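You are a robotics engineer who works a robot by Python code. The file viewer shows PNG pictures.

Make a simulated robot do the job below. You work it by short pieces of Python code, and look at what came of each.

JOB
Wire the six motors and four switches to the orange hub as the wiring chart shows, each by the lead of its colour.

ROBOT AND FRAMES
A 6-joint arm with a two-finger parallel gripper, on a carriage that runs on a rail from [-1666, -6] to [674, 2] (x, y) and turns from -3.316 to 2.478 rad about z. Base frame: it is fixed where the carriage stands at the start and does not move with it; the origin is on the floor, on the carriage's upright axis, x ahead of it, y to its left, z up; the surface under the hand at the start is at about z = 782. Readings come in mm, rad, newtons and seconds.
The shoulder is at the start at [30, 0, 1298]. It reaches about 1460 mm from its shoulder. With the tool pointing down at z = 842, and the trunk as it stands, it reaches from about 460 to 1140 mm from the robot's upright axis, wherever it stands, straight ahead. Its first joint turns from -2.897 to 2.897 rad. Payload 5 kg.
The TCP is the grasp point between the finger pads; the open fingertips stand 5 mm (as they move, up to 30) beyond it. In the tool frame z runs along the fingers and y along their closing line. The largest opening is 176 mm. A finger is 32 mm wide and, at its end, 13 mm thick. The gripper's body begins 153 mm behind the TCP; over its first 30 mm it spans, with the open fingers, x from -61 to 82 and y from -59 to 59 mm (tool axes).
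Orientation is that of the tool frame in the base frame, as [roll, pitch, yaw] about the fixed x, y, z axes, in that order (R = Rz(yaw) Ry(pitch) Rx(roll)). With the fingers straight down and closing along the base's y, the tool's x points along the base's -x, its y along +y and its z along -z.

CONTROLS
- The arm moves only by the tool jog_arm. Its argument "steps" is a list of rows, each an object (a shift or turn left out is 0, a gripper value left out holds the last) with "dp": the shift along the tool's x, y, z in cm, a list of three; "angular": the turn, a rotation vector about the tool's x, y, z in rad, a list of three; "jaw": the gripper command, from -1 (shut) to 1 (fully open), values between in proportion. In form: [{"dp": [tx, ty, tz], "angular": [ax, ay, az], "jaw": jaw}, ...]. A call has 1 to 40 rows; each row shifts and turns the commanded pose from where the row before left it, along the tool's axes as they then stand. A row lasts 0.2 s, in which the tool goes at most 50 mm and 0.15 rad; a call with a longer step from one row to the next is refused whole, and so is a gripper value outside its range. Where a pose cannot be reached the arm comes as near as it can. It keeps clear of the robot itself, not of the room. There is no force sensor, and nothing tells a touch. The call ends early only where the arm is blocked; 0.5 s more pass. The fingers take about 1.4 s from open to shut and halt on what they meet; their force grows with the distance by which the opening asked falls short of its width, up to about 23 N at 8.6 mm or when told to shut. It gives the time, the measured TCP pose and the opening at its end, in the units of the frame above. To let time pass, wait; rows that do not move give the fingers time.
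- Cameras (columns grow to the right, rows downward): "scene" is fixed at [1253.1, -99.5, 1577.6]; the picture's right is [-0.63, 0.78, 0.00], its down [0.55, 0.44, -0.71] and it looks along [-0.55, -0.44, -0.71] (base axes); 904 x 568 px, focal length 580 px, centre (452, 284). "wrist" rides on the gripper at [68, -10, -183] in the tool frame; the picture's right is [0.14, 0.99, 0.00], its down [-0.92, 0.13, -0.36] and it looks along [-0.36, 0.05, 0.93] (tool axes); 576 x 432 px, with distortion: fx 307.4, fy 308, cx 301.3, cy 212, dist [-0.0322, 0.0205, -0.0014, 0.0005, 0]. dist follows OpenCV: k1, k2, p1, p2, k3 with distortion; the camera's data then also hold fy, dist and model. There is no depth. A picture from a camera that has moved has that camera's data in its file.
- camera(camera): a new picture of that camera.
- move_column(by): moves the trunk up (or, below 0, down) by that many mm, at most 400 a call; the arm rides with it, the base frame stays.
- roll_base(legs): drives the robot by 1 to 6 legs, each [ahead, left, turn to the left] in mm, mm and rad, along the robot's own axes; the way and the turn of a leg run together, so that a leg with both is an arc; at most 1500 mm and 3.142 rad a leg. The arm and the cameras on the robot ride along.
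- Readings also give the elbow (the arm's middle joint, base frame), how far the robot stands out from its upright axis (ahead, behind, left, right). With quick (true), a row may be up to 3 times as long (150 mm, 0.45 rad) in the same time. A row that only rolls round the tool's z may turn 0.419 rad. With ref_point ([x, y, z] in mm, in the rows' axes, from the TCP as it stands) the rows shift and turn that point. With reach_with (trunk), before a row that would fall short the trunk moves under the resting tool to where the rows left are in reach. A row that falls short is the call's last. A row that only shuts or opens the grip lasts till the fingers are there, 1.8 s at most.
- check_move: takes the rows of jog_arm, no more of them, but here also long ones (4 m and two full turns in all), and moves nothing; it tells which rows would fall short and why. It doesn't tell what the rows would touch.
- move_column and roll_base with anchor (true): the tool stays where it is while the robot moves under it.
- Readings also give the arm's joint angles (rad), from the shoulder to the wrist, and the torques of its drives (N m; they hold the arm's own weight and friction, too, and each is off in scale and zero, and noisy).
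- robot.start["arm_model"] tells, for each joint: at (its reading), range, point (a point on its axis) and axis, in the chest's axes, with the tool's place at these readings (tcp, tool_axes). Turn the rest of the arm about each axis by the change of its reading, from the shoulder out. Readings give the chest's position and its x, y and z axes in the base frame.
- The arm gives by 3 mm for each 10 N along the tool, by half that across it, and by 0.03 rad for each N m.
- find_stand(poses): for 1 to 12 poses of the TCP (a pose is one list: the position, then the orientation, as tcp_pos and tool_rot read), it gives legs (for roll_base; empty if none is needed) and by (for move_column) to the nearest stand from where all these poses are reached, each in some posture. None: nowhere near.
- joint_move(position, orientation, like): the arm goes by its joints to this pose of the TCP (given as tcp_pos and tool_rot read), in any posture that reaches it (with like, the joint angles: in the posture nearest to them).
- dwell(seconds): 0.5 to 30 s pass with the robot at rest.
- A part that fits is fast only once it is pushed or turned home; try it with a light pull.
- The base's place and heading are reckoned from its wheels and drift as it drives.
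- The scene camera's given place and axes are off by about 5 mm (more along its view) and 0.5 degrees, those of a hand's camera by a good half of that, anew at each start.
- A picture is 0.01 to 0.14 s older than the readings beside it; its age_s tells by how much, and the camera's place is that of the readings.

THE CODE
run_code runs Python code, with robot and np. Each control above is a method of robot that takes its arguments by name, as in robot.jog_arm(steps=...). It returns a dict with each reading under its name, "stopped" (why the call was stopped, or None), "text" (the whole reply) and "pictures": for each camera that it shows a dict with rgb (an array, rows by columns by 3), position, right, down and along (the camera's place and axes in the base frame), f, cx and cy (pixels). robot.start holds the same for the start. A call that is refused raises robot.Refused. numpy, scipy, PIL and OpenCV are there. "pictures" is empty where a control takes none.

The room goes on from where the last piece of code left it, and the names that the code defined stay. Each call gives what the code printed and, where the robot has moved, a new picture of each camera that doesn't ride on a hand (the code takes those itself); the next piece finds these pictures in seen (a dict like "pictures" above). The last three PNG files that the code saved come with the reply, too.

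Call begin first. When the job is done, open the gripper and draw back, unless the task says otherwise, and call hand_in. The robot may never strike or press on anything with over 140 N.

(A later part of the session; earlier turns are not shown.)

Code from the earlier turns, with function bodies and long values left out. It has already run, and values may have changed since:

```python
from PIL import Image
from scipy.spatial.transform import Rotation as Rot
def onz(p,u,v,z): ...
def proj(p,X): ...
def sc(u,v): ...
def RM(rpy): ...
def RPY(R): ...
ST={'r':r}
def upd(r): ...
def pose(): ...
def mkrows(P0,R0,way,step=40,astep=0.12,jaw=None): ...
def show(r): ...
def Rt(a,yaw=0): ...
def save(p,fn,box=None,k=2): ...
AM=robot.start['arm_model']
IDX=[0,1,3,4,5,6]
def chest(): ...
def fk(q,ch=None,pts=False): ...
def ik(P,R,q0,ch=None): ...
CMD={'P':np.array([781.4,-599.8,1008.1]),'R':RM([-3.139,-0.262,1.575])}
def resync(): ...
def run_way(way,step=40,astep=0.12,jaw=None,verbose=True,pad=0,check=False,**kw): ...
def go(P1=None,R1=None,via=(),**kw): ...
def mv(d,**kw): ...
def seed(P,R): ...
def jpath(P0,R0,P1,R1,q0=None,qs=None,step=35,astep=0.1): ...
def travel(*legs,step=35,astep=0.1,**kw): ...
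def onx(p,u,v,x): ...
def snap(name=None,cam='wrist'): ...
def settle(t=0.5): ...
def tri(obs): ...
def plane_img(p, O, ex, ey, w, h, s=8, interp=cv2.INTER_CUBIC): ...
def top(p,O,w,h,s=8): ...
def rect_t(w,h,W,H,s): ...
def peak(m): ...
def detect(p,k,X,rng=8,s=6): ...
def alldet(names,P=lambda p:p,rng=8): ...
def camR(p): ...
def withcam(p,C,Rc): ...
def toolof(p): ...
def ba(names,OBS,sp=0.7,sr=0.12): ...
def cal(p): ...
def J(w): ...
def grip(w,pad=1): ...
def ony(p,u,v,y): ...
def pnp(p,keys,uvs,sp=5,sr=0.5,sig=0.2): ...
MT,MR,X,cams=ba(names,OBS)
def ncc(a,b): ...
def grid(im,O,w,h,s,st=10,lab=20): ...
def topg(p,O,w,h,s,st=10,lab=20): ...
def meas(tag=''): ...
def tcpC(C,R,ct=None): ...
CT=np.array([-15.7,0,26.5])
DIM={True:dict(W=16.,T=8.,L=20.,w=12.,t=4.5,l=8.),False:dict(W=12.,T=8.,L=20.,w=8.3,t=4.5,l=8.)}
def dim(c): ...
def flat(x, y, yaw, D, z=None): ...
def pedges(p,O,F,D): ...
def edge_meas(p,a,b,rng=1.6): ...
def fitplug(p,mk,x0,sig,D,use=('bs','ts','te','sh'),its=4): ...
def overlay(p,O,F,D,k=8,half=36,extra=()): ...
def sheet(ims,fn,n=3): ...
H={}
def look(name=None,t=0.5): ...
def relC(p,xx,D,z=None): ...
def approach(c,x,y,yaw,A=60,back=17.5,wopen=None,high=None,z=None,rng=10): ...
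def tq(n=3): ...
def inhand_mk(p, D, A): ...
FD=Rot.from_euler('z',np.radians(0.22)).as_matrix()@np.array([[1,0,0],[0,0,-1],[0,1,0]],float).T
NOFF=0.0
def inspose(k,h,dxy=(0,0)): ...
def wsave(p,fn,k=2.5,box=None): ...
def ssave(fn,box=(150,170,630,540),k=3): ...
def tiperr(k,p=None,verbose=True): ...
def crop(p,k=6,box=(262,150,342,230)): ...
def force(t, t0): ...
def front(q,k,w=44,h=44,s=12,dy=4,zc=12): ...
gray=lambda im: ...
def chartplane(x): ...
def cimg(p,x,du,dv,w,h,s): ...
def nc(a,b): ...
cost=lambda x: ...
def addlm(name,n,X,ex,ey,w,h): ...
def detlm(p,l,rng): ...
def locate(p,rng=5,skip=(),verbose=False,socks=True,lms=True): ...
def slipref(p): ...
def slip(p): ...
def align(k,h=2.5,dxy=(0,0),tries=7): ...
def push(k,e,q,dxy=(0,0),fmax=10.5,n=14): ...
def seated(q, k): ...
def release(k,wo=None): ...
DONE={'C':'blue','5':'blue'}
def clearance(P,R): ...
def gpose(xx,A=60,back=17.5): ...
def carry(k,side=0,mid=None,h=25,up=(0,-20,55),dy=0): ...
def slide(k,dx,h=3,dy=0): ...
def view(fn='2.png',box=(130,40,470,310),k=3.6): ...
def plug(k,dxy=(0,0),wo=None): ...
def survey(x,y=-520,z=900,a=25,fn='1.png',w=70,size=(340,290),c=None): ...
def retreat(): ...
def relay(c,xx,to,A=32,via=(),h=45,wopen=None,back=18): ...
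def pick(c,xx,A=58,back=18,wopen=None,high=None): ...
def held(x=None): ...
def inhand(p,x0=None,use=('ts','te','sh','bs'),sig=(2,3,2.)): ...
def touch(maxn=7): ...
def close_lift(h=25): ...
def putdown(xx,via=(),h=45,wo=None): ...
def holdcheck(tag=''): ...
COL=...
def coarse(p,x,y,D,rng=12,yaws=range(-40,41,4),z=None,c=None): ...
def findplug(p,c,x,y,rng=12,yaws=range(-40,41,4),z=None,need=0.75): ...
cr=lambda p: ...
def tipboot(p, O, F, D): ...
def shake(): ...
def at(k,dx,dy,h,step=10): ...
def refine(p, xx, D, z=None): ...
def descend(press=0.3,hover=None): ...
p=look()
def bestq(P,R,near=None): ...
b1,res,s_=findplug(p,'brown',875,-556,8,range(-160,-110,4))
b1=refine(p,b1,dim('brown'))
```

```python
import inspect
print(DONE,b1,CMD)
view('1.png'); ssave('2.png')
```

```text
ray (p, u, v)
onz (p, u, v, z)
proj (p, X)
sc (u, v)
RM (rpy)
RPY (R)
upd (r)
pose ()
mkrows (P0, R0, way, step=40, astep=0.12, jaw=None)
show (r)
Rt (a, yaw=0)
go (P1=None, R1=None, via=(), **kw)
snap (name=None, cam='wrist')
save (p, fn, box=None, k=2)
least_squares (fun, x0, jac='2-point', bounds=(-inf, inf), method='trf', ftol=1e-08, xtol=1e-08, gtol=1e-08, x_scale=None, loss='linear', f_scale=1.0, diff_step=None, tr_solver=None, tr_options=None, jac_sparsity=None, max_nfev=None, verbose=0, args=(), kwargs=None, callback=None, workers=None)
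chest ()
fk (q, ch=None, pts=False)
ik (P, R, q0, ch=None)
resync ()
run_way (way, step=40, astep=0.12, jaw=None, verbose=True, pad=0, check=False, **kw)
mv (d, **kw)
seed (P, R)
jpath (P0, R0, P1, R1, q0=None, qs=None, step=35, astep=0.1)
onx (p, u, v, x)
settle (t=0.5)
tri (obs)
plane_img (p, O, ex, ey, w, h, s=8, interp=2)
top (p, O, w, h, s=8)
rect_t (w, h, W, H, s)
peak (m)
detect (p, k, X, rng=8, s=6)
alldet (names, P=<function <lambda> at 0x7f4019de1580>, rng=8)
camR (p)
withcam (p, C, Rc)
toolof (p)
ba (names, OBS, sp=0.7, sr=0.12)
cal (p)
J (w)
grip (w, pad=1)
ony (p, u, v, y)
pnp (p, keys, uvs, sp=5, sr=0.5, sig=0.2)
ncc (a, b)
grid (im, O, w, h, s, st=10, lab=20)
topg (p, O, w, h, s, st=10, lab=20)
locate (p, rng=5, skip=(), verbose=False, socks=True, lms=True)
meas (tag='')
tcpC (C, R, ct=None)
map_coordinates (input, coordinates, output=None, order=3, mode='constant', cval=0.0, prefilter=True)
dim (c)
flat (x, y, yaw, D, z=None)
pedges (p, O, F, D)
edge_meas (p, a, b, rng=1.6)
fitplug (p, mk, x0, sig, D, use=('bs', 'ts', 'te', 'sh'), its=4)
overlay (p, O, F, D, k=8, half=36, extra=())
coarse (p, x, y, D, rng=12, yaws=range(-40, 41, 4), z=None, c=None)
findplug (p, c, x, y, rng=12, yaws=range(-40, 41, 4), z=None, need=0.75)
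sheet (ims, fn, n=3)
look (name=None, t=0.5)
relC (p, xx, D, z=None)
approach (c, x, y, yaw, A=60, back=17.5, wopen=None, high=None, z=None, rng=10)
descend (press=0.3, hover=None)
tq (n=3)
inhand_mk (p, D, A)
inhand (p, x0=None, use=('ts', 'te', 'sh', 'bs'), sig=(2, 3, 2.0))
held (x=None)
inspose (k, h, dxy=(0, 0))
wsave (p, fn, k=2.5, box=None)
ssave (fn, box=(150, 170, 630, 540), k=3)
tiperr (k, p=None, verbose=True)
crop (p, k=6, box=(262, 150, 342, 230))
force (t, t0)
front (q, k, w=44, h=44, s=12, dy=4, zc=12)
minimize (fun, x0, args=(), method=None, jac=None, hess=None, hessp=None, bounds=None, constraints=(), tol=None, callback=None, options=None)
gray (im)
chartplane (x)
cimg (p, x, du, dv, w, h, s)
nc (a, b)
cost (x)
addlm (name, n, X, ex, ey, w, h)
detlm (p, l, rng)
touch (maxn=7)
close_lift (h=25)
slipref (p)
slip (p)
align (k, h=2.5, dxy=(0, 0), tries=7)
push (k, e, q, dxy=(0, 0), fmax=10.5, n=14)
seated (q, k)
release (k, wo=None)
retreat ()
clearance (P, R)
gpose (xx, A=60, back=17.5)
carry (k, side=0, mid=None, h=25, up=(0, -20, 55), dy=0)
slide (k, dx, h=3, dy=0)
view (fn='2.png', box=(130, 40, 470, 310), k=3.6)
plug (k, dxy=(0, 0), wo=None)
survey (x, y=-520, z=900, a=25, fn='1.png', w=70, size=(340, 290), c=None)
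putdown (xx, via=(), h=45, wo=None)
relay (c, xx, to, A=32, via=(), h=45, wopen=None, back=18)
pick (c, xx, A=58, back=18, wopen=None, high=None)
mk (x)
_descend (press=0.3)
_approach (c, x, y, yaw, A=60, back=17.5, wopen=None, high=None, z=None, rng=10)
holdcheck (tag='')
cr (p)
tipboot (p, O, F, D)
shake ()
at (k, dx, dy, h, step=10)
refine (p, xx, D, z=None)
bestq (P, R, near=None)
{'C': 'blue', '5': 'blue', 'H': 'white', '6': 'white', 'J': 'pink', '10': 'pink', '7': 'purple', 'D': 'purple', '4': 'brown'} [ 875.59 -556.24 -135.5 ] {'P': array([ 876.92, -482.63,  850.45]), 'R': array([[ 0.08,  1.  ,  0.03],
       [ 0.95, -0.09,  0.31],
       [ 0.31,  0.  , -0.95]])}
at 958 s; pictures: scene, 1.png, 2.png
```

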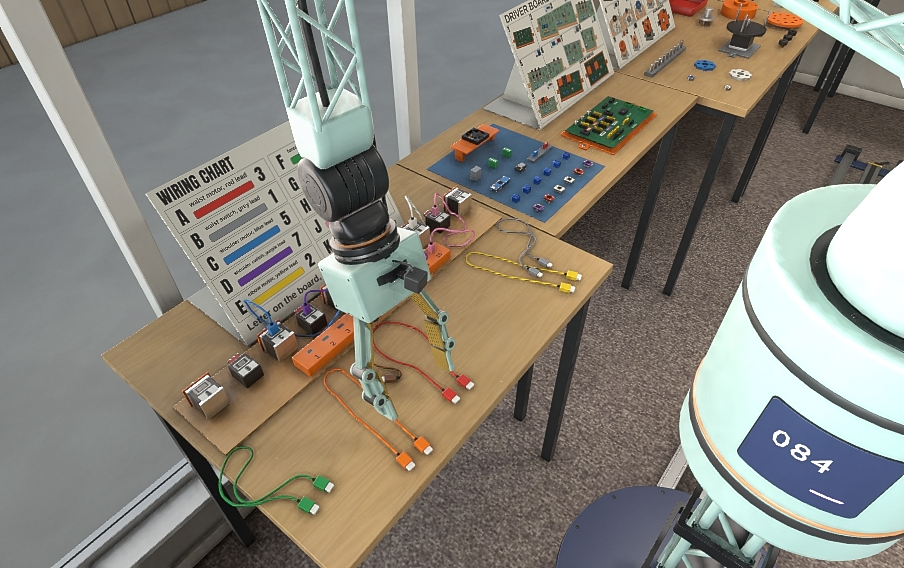

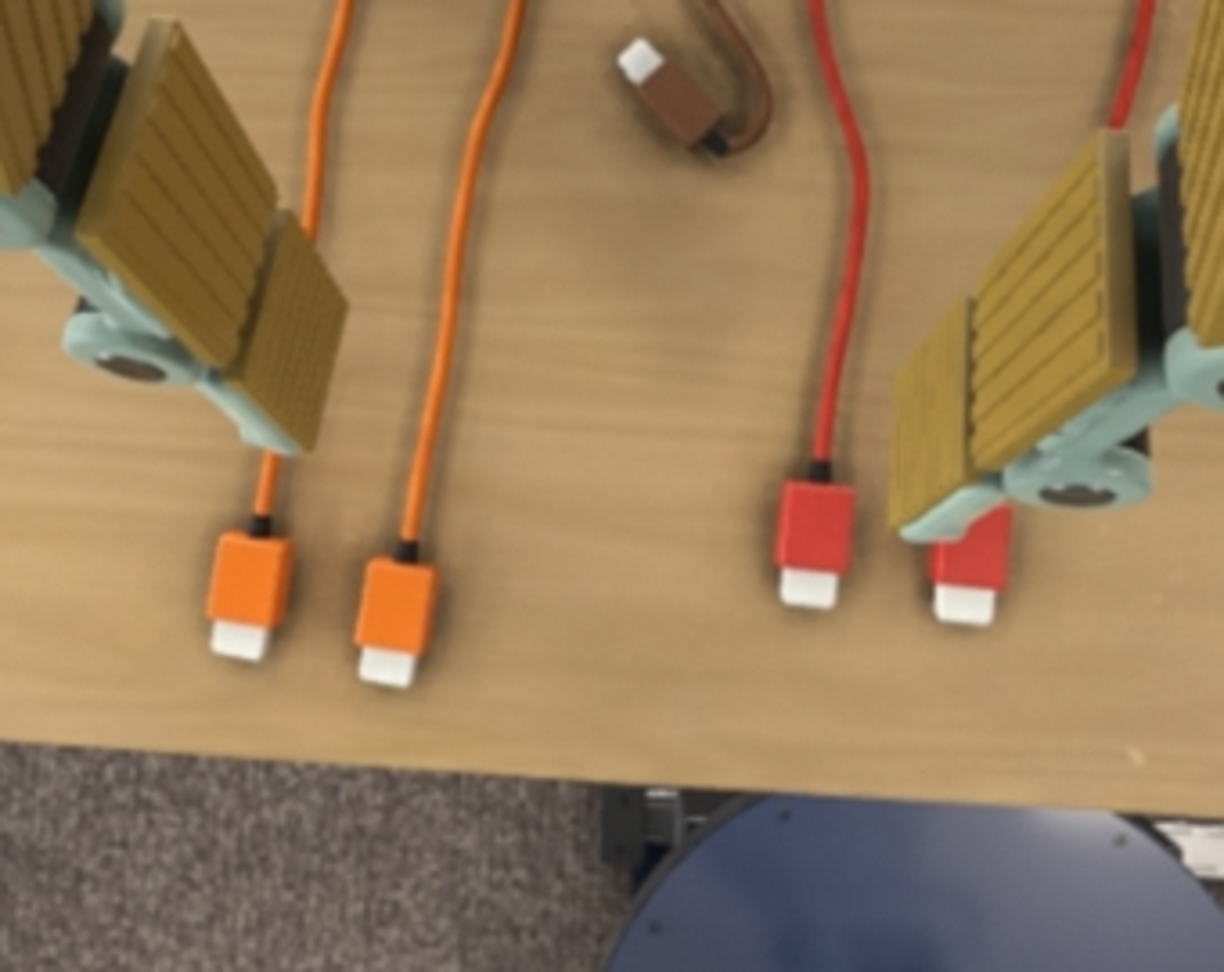

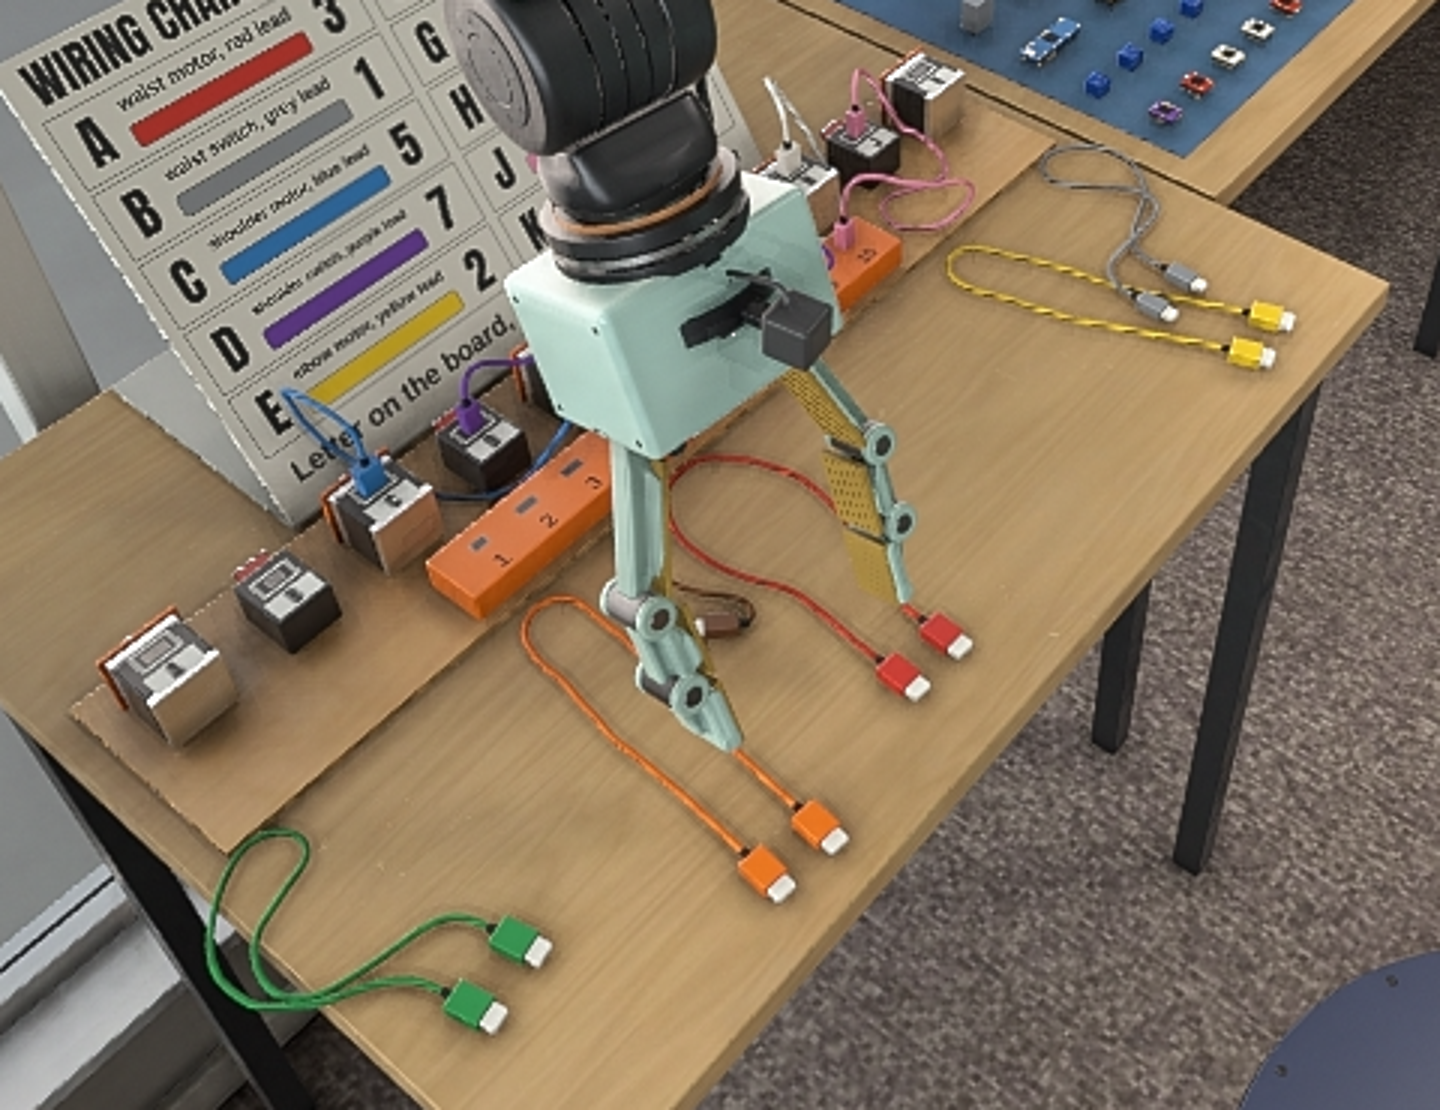

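```python
print(DIM,CT,MT,NOFF,FD,COL,sep='\n');print({k:v for k,v in H.items() if k not in('pims',) and not isinstance(v,(dict,)) and np.size(v)<20})
print(robot.start['arm_model'])
```

```text
{True: {'W': 16.0, 'T': 8.0, 'L': 20.0, 'w': 12.0, 't': 4.5, 'l': 8.0}, False: {'W': 12.0, 'T': 8.0, 'L': 20.0, 'w': 8.3, 't': 4.5, 'l': 8.0}}
[-15.7   0.   26.5]
[  64.85   -7.88 -182.58]
0.0
[[ 1.  0. -0.]
 [ 0.  0.  1.]
 [ 0. -1.  0.]]
{'red': (190, 55, 48), 'brown': (105, 65, 42), 'grey': (125, 128, 128), 'yellow': (215, 180, 45), 'green': (45, 140, 50), 'orange': (230, 110, 30)}
{'c': 'brown', 'A': 18, 'back': 19, 'z': None, 'xx': array([ 843.56, -548.85,   -4.57]), 'tgt': <function approach.<locals>.tgt at 0x7f4019b1c180>, 'off': array([ 2.36, -0.03,  1.31]), 'tfree': array([ -6.5 , -43.4 ,   1.41,   0.32,   0.26,   1.36,   0.21]), 'xd': array([-0.28, 18.29, -1.08])}
{'at': [1.42611, 0.6449, 0.0, 2.08794, 0.00035, 0.40876, -1.42646], 'range': [[-2.86234, 2.86234], [-1.46608, 2.05949], [0.0, 0.0], [0.03491, 2.56563], [-2.86234, 2.86234], [-2.00713, 2.00713], [-3.00197, 3.00197]], 'point': [[30.0, 0.0, -178.0], [30.0, 0.0, 0.0], [46.9, -115.9, 155.7], [91.5, -422.0, 492.1], [106.1, -522.1, 371.8], [124.4, -647.9, 78.3], [124.4, -647.9, 8.3]], 'axis': [[0.0, 0.0, -1.0], [0.9895, 0.1442, 0.0], [0.0, 0.0, 0.0], [0.9895, 0.1442, 0.0], [0.0573, -0.3934, -0.9176], [0.9896, 0.1439, 0.0001], [0.0001, -0.0001, -1.0]], 'slides': [False, False, False, False, False, False, False], 'tcp': [124.5, -647.9, -254.7], 'tool_axes': [[-1.0, -0.0002, -0.0001], [-0.0002, 1.0, -0.0001], [0.0001, -0.0001, -1.0]]}
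at 958 s; pictures: none, as the robot has not moved
```

```python
p=survey(850,y=-560,z=900,a=15,w=176,c=[830,-620,789],size=(300,290))
wsave(p,'2.png')
b1,res,s_=findplug(p,'brown',b1[0],b1[1],10,range(-150,-119,3));print(b1,s_)
print(ST['r']['joint angles'])
```

```text
[ 875.38 -555.76 -134.35] 1.3494385
[1.312, 1.011, 0.0, 2.019, 0.192, 0.375, 0.059]
at 960 s; pictures: scene, 1.png, 2.png
```

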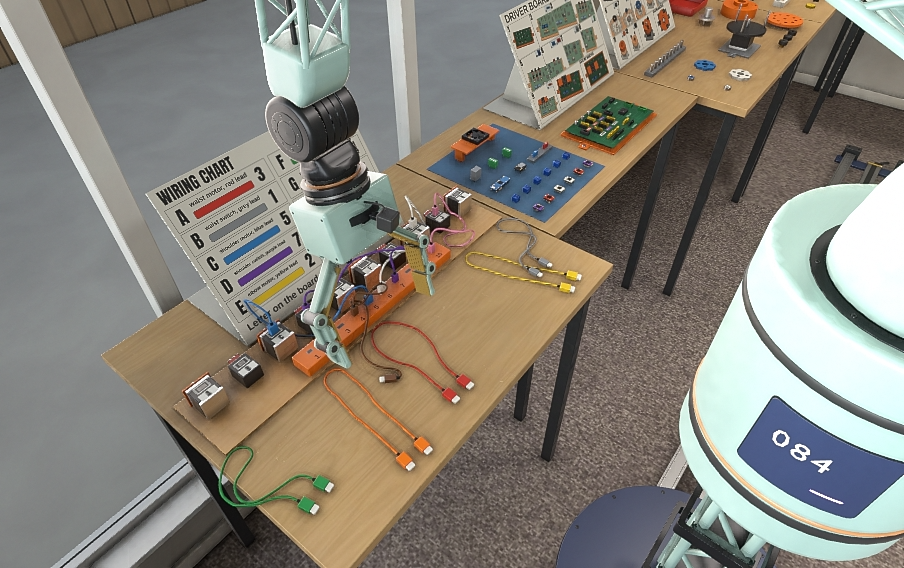

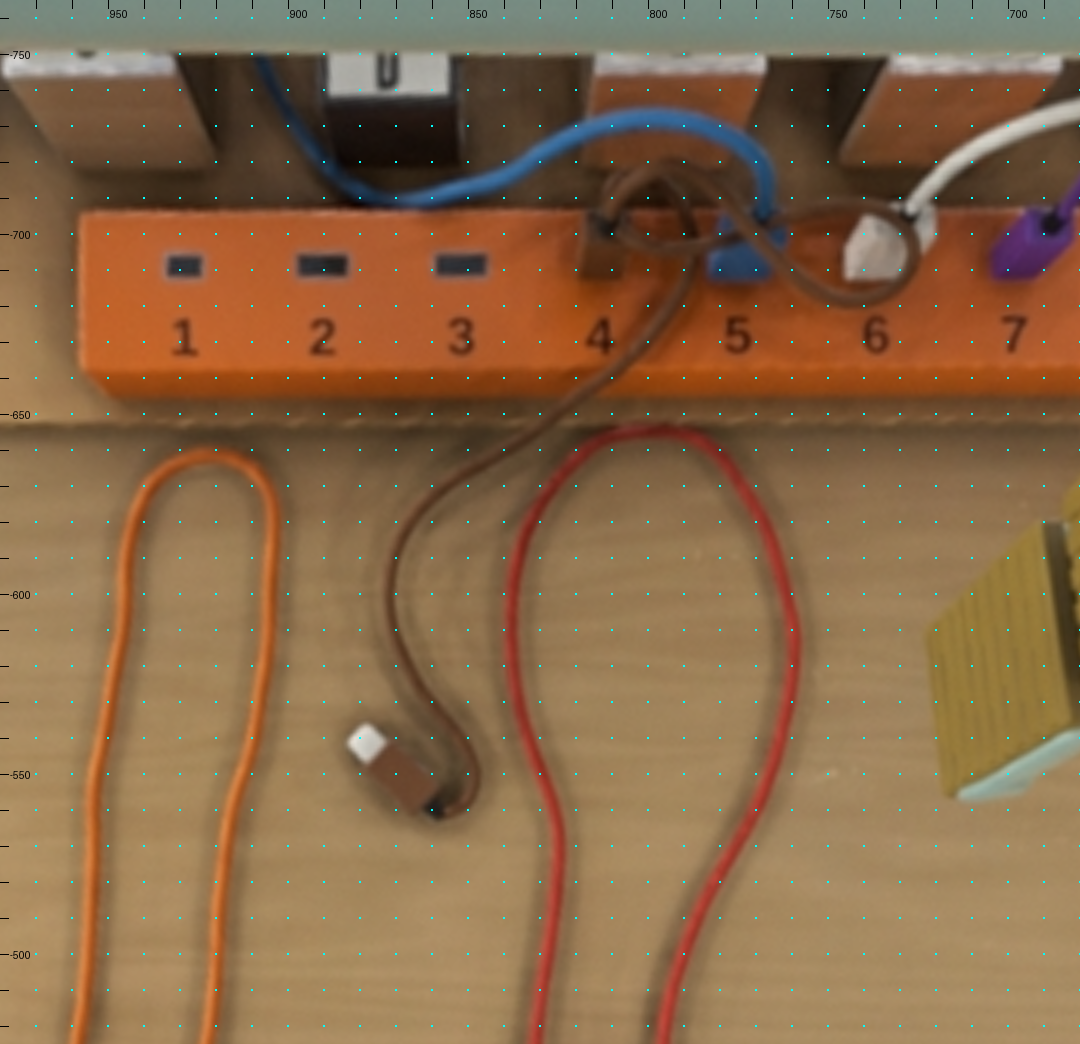

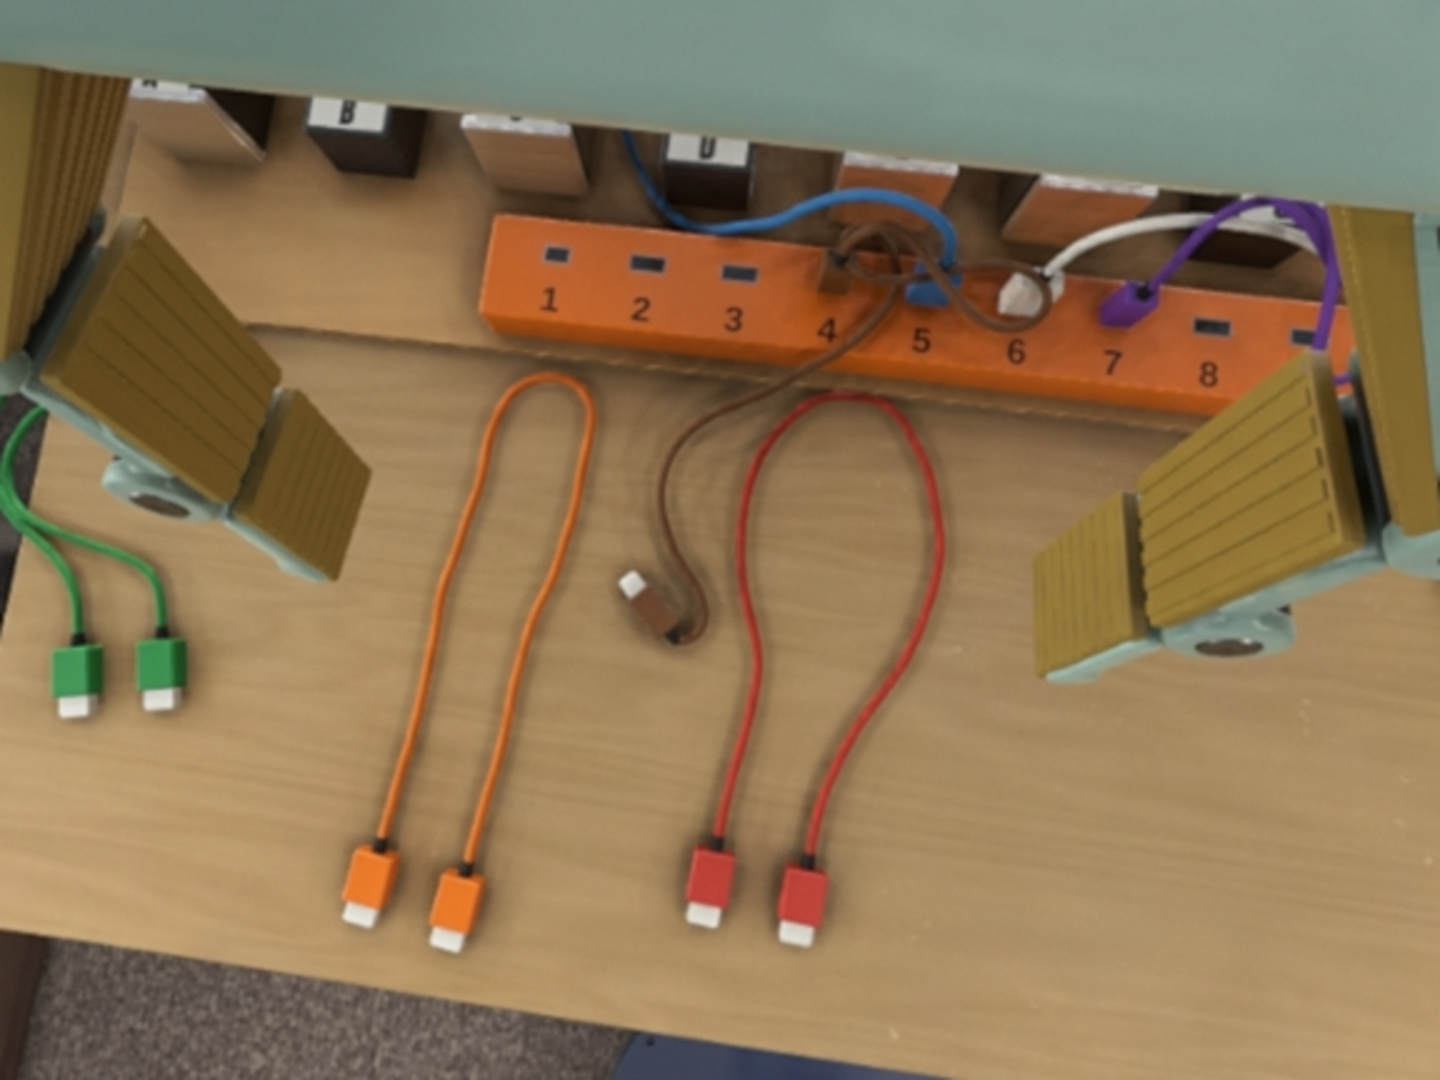

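```python
_seed0=seed
def seed(P,R):
    zt=R[:,2];yaw=np.degrees(np.arctan2(R[1,1],R[0,1]))
    if abs(yaw)>50:
        s=[q for q in bestq(P,R) if q[5]>0]
        if s: return s[0]
    return _seed0(P,R)
for A_ in (60,):
    for yw in(-134.4,-110,-80,-60):
        P,R=gpose([b1[0],b1[1],yw],A_,17.5);print(yw,clearance(P,R),seed(P,R),seed(P+[0,0,82],R))
travel(([860,-540,900],Rt(35,-55)),jaw=J(30),verbose=False);print(ST['r']['joint angles'])
travel(([870,-545,880],Rt(50,-100)),verbose=False);print(ST['r']['joint angles'])
p=approach('brown',*b1,A=60,back=17.5,wopen=20,high=30);print(ST['r']['joint angles'])
view('1.png');ssave('2.png')
```

```text
-134.4 {'hub': 96, 'dev': 159, 'plug': 118, 'chart': 223} [ 1.68  1.57  0.    2.39  2.38  1.61 -0.62] [ 1.68  1.45  0.    2.51  2.38  1.61 -0.62]
-110 {'hub': 73, 'dev': 135, 'plug': 94, 'chart': 195} [ 1.81  1.45  0.    2.19  1.92  1.16 -0.55] [ 1.81  1.32  0.    2.3   1.91  1.16 -0.52]
-80 {'hub': 24, 'dev': 72, 'plug': 31, 'chart': 150} [ 1.76  1.39  0.    1.89  1.27  1.   -0.15] [ 1.76  1.26  0.    1.98  1.25  1.01 -0.12]
-60 {'hub': 15, 'dev': 14, 'plug': 3, 'chart': 82} [1.68 1.4  0.   1.67 0.89 1.09 0.06] [1.68 1.28 0.   1.77 0.88 1.11 0.09]
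[1.529, 1.079, 0.0, 2.033, 0.951, 0.63, 0.045]
[1.691, 1.23, 0.0, 2.262, 1.878, 0.941, -0.429]
plug [ 875.14 -555.14 -132.88] score 0.81 res [-0.3, -1.12, -0.28, -0.15, 0.07, 0.41, 0.13, 0.06, 0.07, -0.14] relC (array([ -3.42, -14.7 ,  34.69]), np.float64(-1.3500869894145757))
[1.676, 1.524, 0.0, 2.442, 2.381, 1.614, -0.614]
at 968 s; pictures: scene, 1.png, 2.png
```

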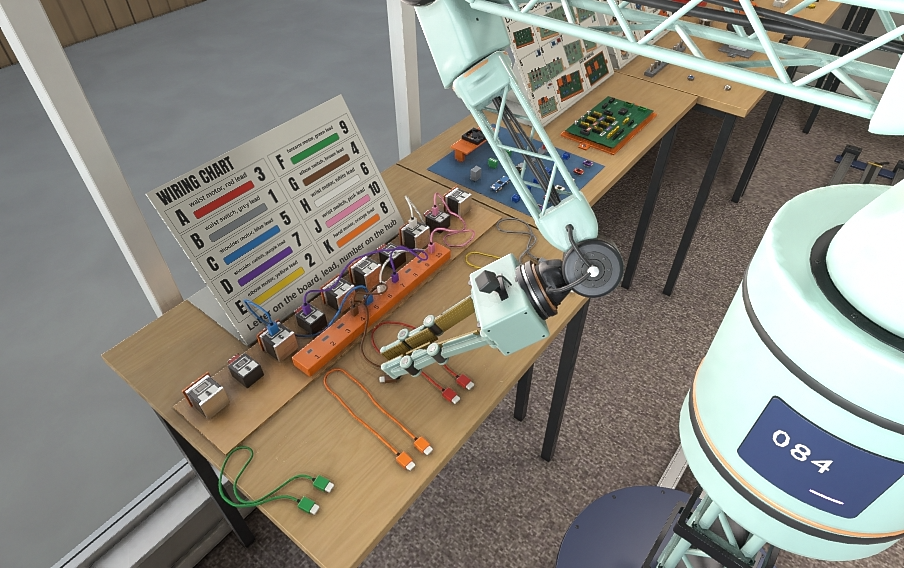

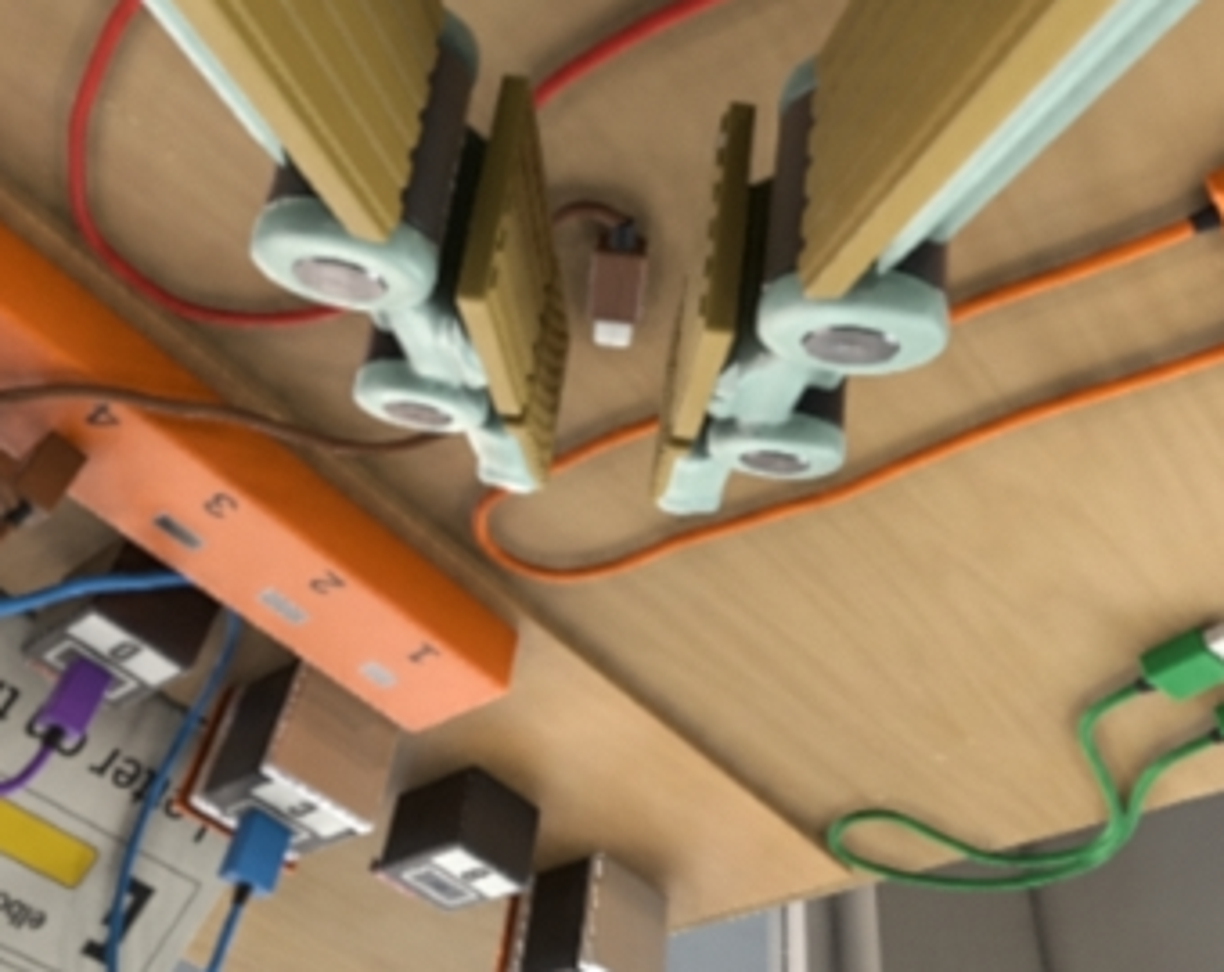

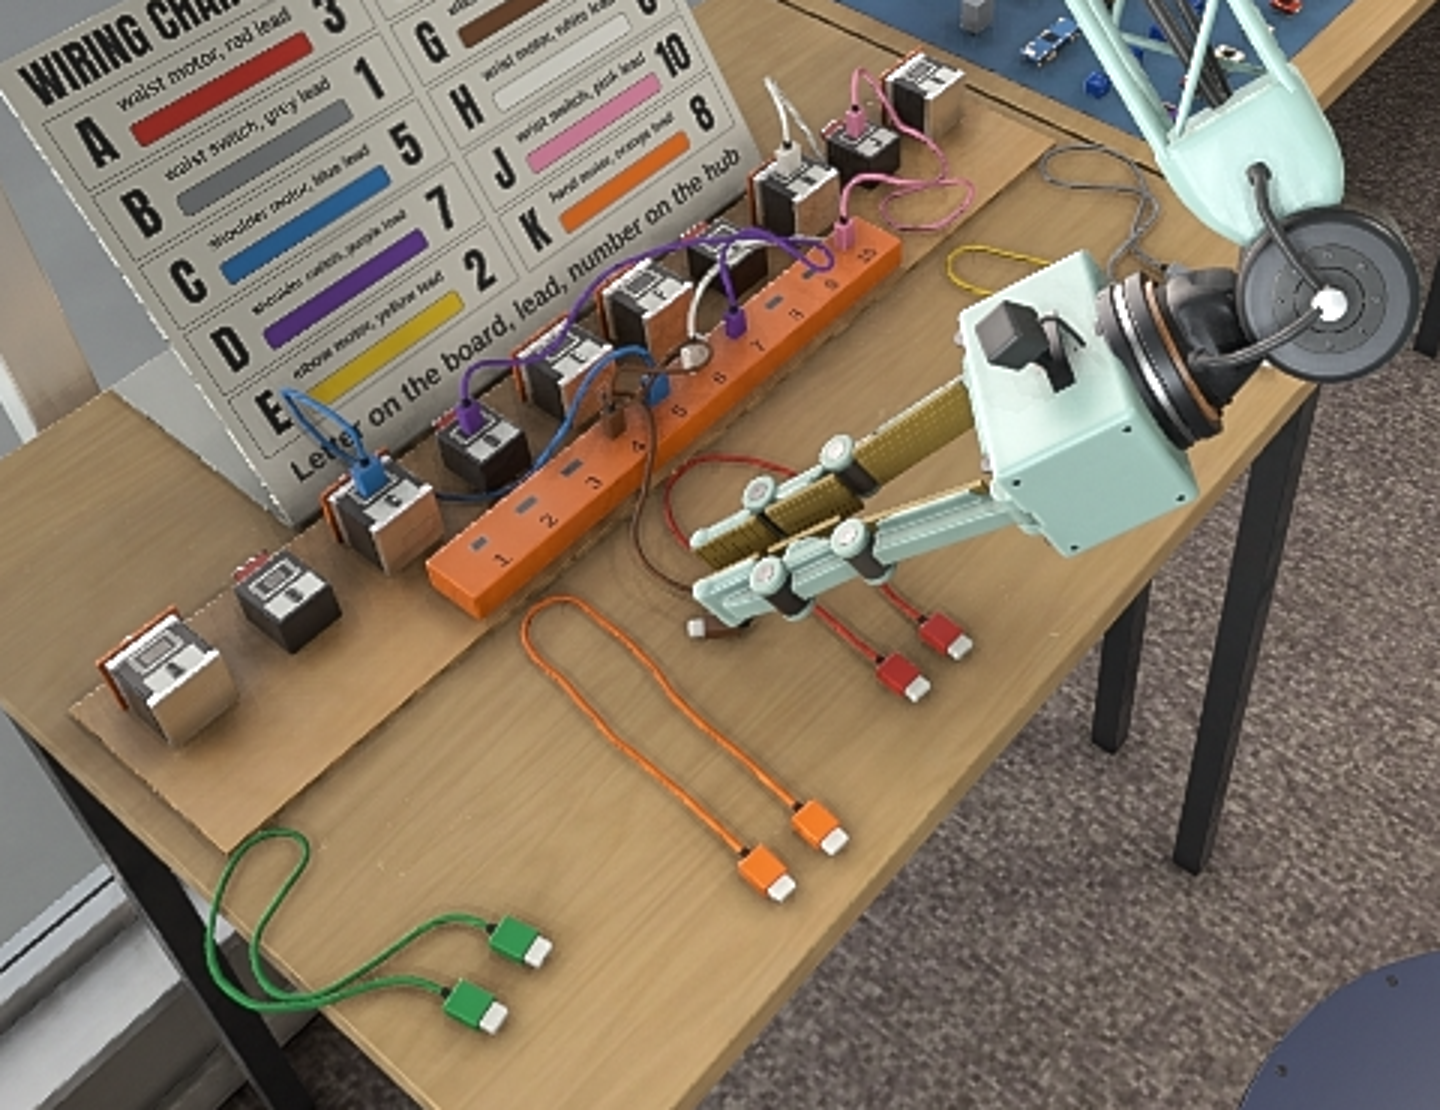

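```python
grip(17,2)
x=descend(hover=4.7)
sheet(H['ims'],'1.png',2);view('2.png',box=(220,100,380,240),k=7);ssave('3.png',box=(330,320,450,420),k=9)
```

```text
plug [ 874.55 -553.93 -138.14] C rel [  1.89 -16.98  15.74] yaw err 5.2
  plug [ 875.15 -554.61 -138.74] C rel [  0.3  -18.16   7.42] yaw err 0.8
  down: plug [ 874.78 -553.59 -138.  ] C rel [ -0.27 -16.64   3.81] -0.47231353638268436 in hand [-0.03 19.43 -0.59]
at 974 s; pictures: scene, 1.png, 2.png, 3.png
```

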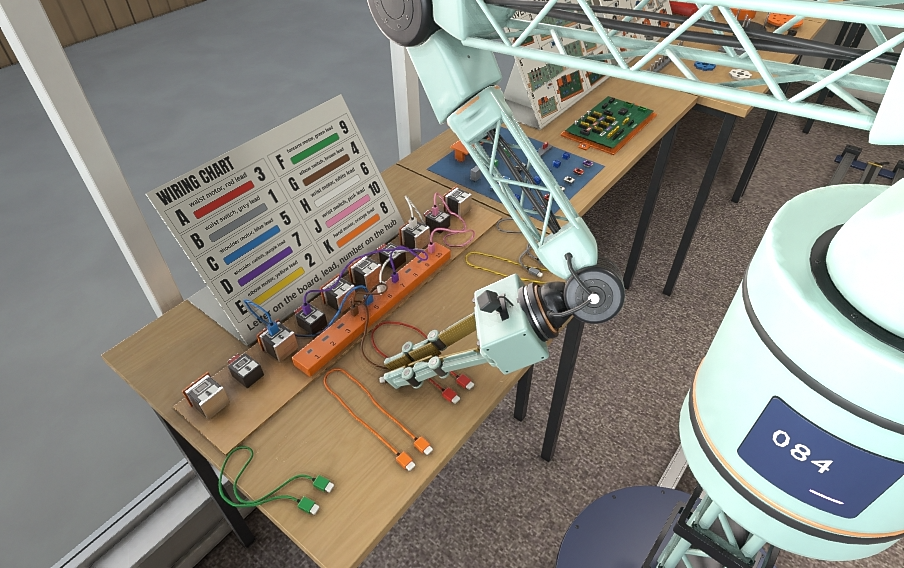

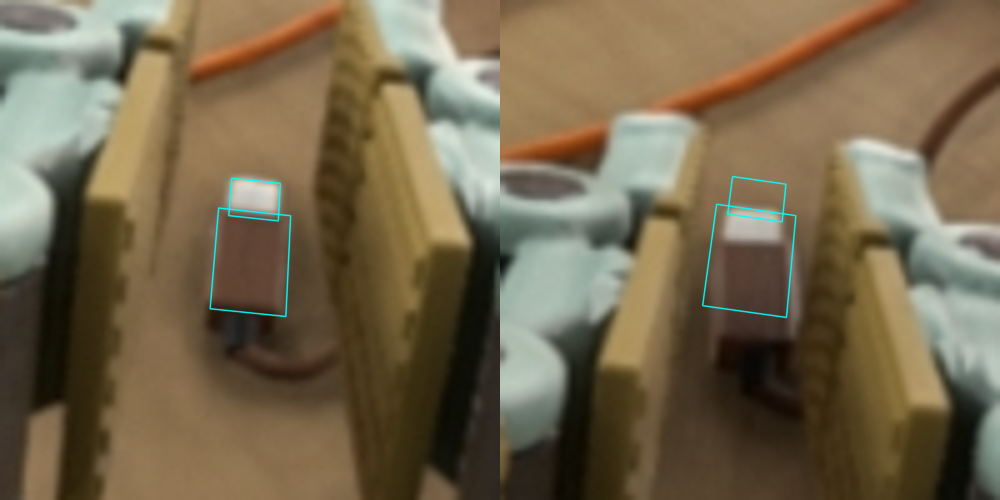

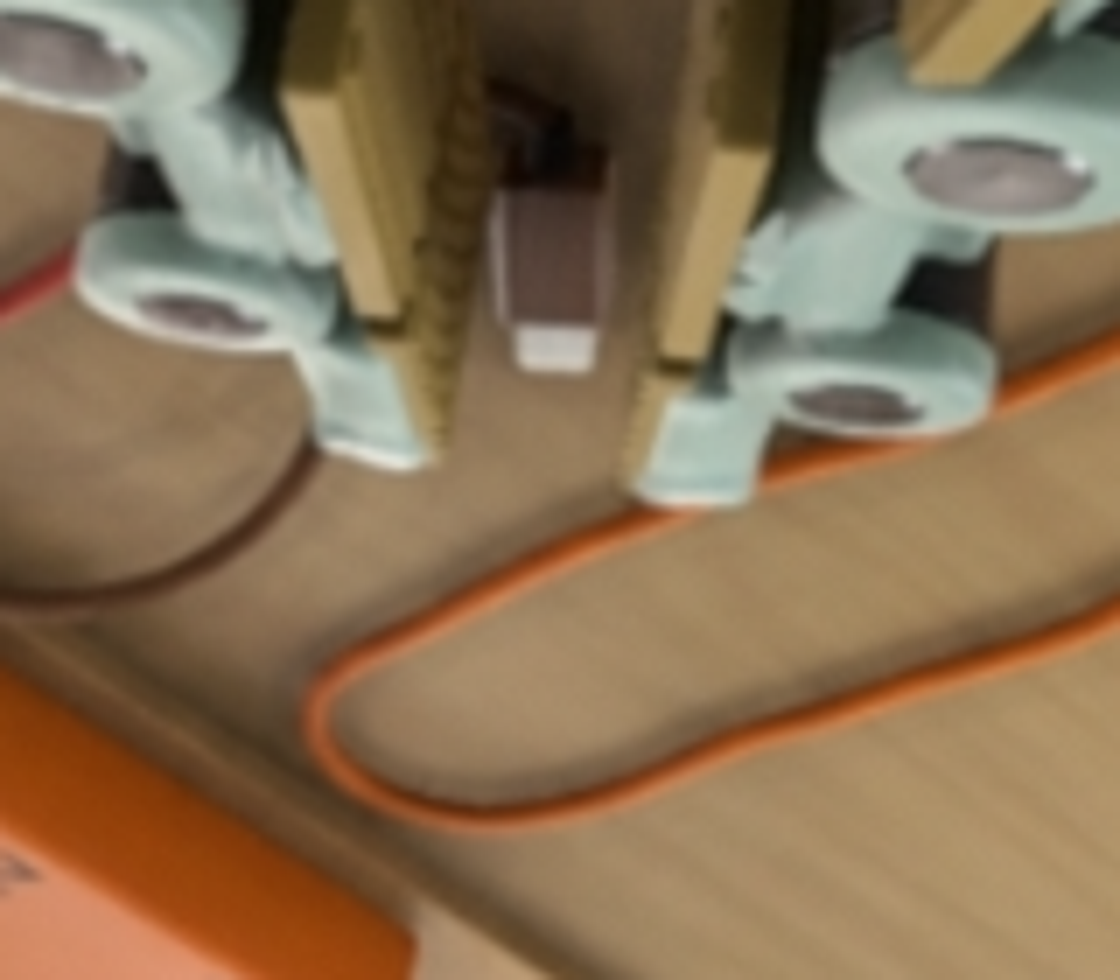

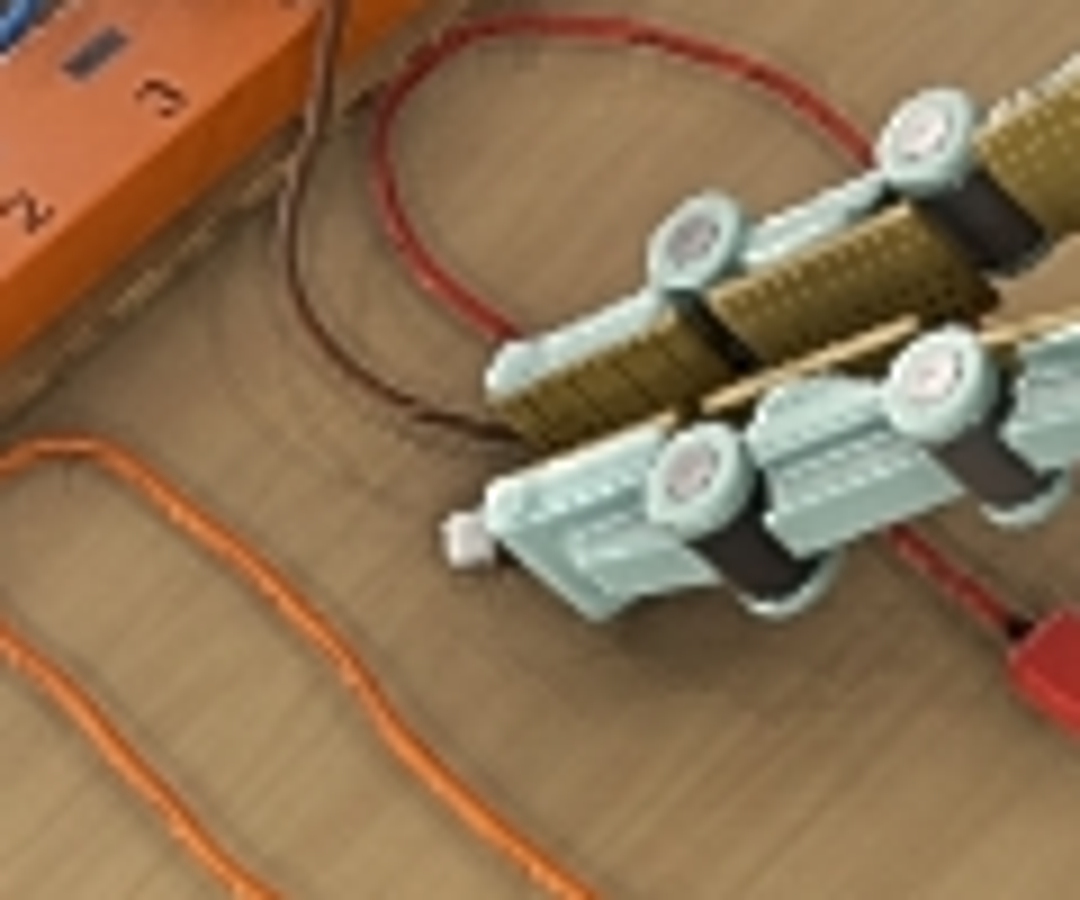

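```python
def turn(deg,about=None,d=(0,0,0),step=8,astep=0.05):
    C=CMD['P']+CMD['R']@CT if about is None else np.array(about,float)
    way=[];n=int(max(1,np.ceil(abs(deg)/5)))
    for i in range(1,n+1):
        Q=Rot.from_euler('z',np.radians(deg*i/n)).as_matrix()
        way.append((C+Q@(CMD['P']-C)+np.array(d,float)*i/n,Q@CMD['R']))
    return run_way(way,step=step,astep=astep,verbose=False)
turn(5,d=(0,0,0.3))
p=view('1.png',box=(220,100,380,240),k=7)
print(grip(0,2))
p=view('2.png',box=(220,100,380,240),k=7)
print(p['TP']+p['TR']@CT)
```

```text
11.8
[ 864.33 -540.52  785.56]
at 977 s; pictures: scene, 1.png, 2.png
```

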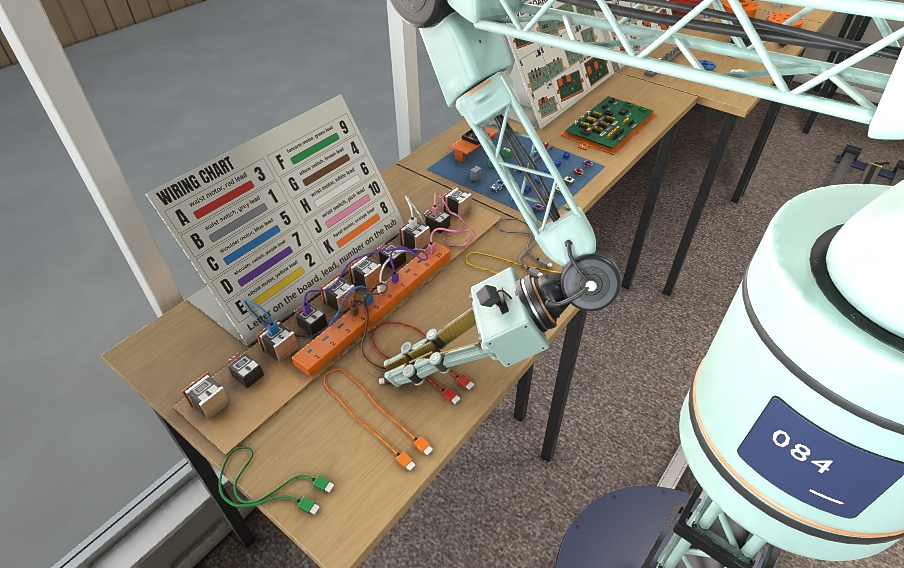

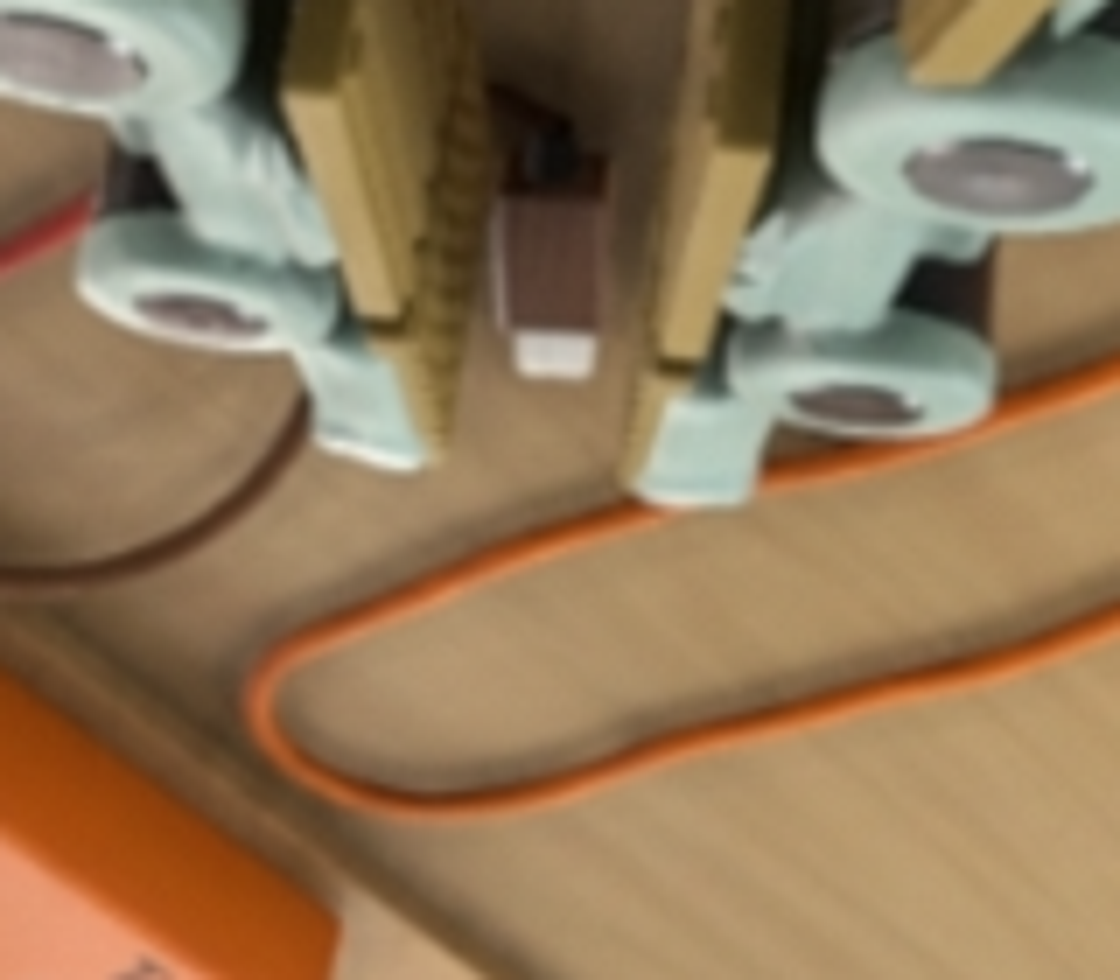

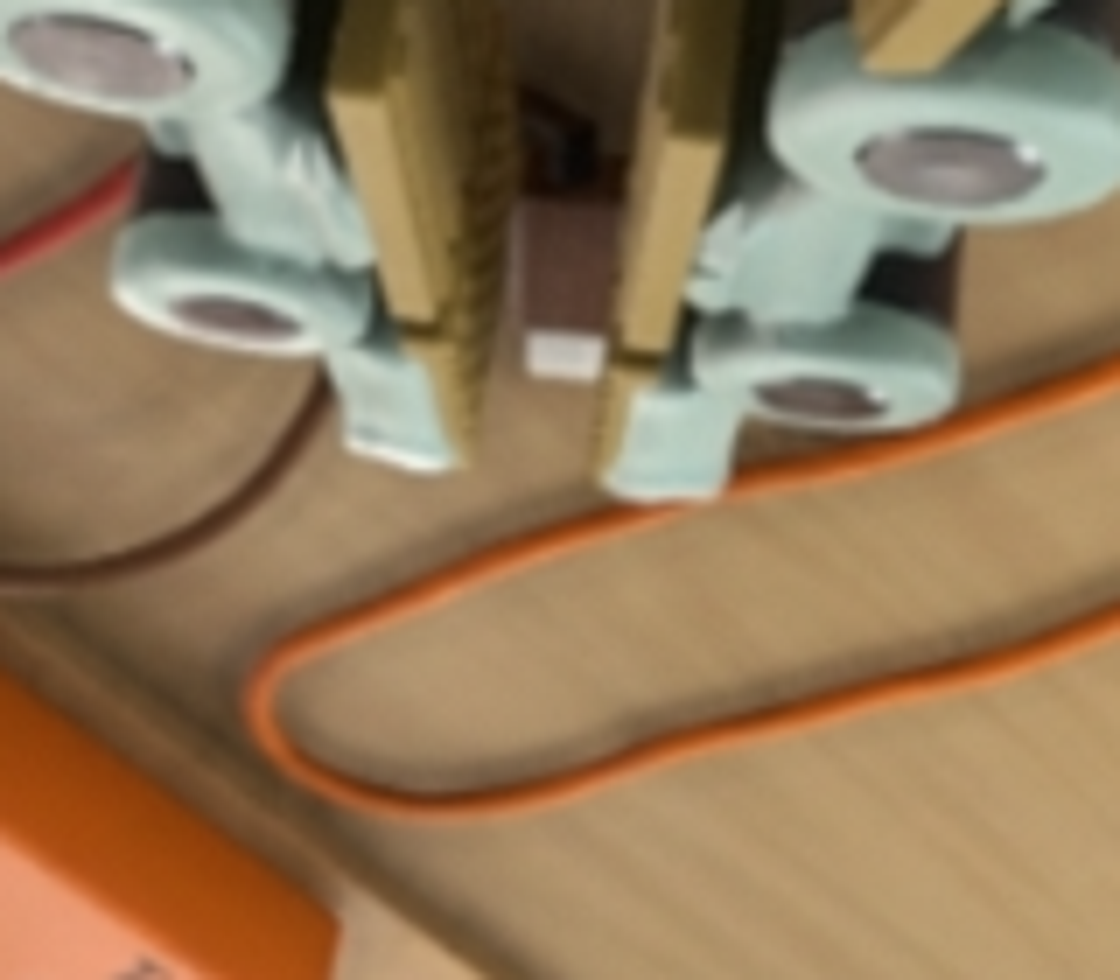

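```python
print(clearance(*gpose([895,-532,-85],60,17.5)))
turn(48,d=(12,8,1.0))
p=view('1.png',box=(200,80,400,250),k=6);print(ST['r']['width'],p['TP']+p['TR']@CT)
ssave('2.png',box=(330,320,450,420),k=9)
```

```text
{'hub': 50, 'dev': 111, 'plug': 70, 'chart': 185}
11.8 [ 874.98 -531.82  786.93]
at 982 s; pictures: scene, 1.png, 2.png
```

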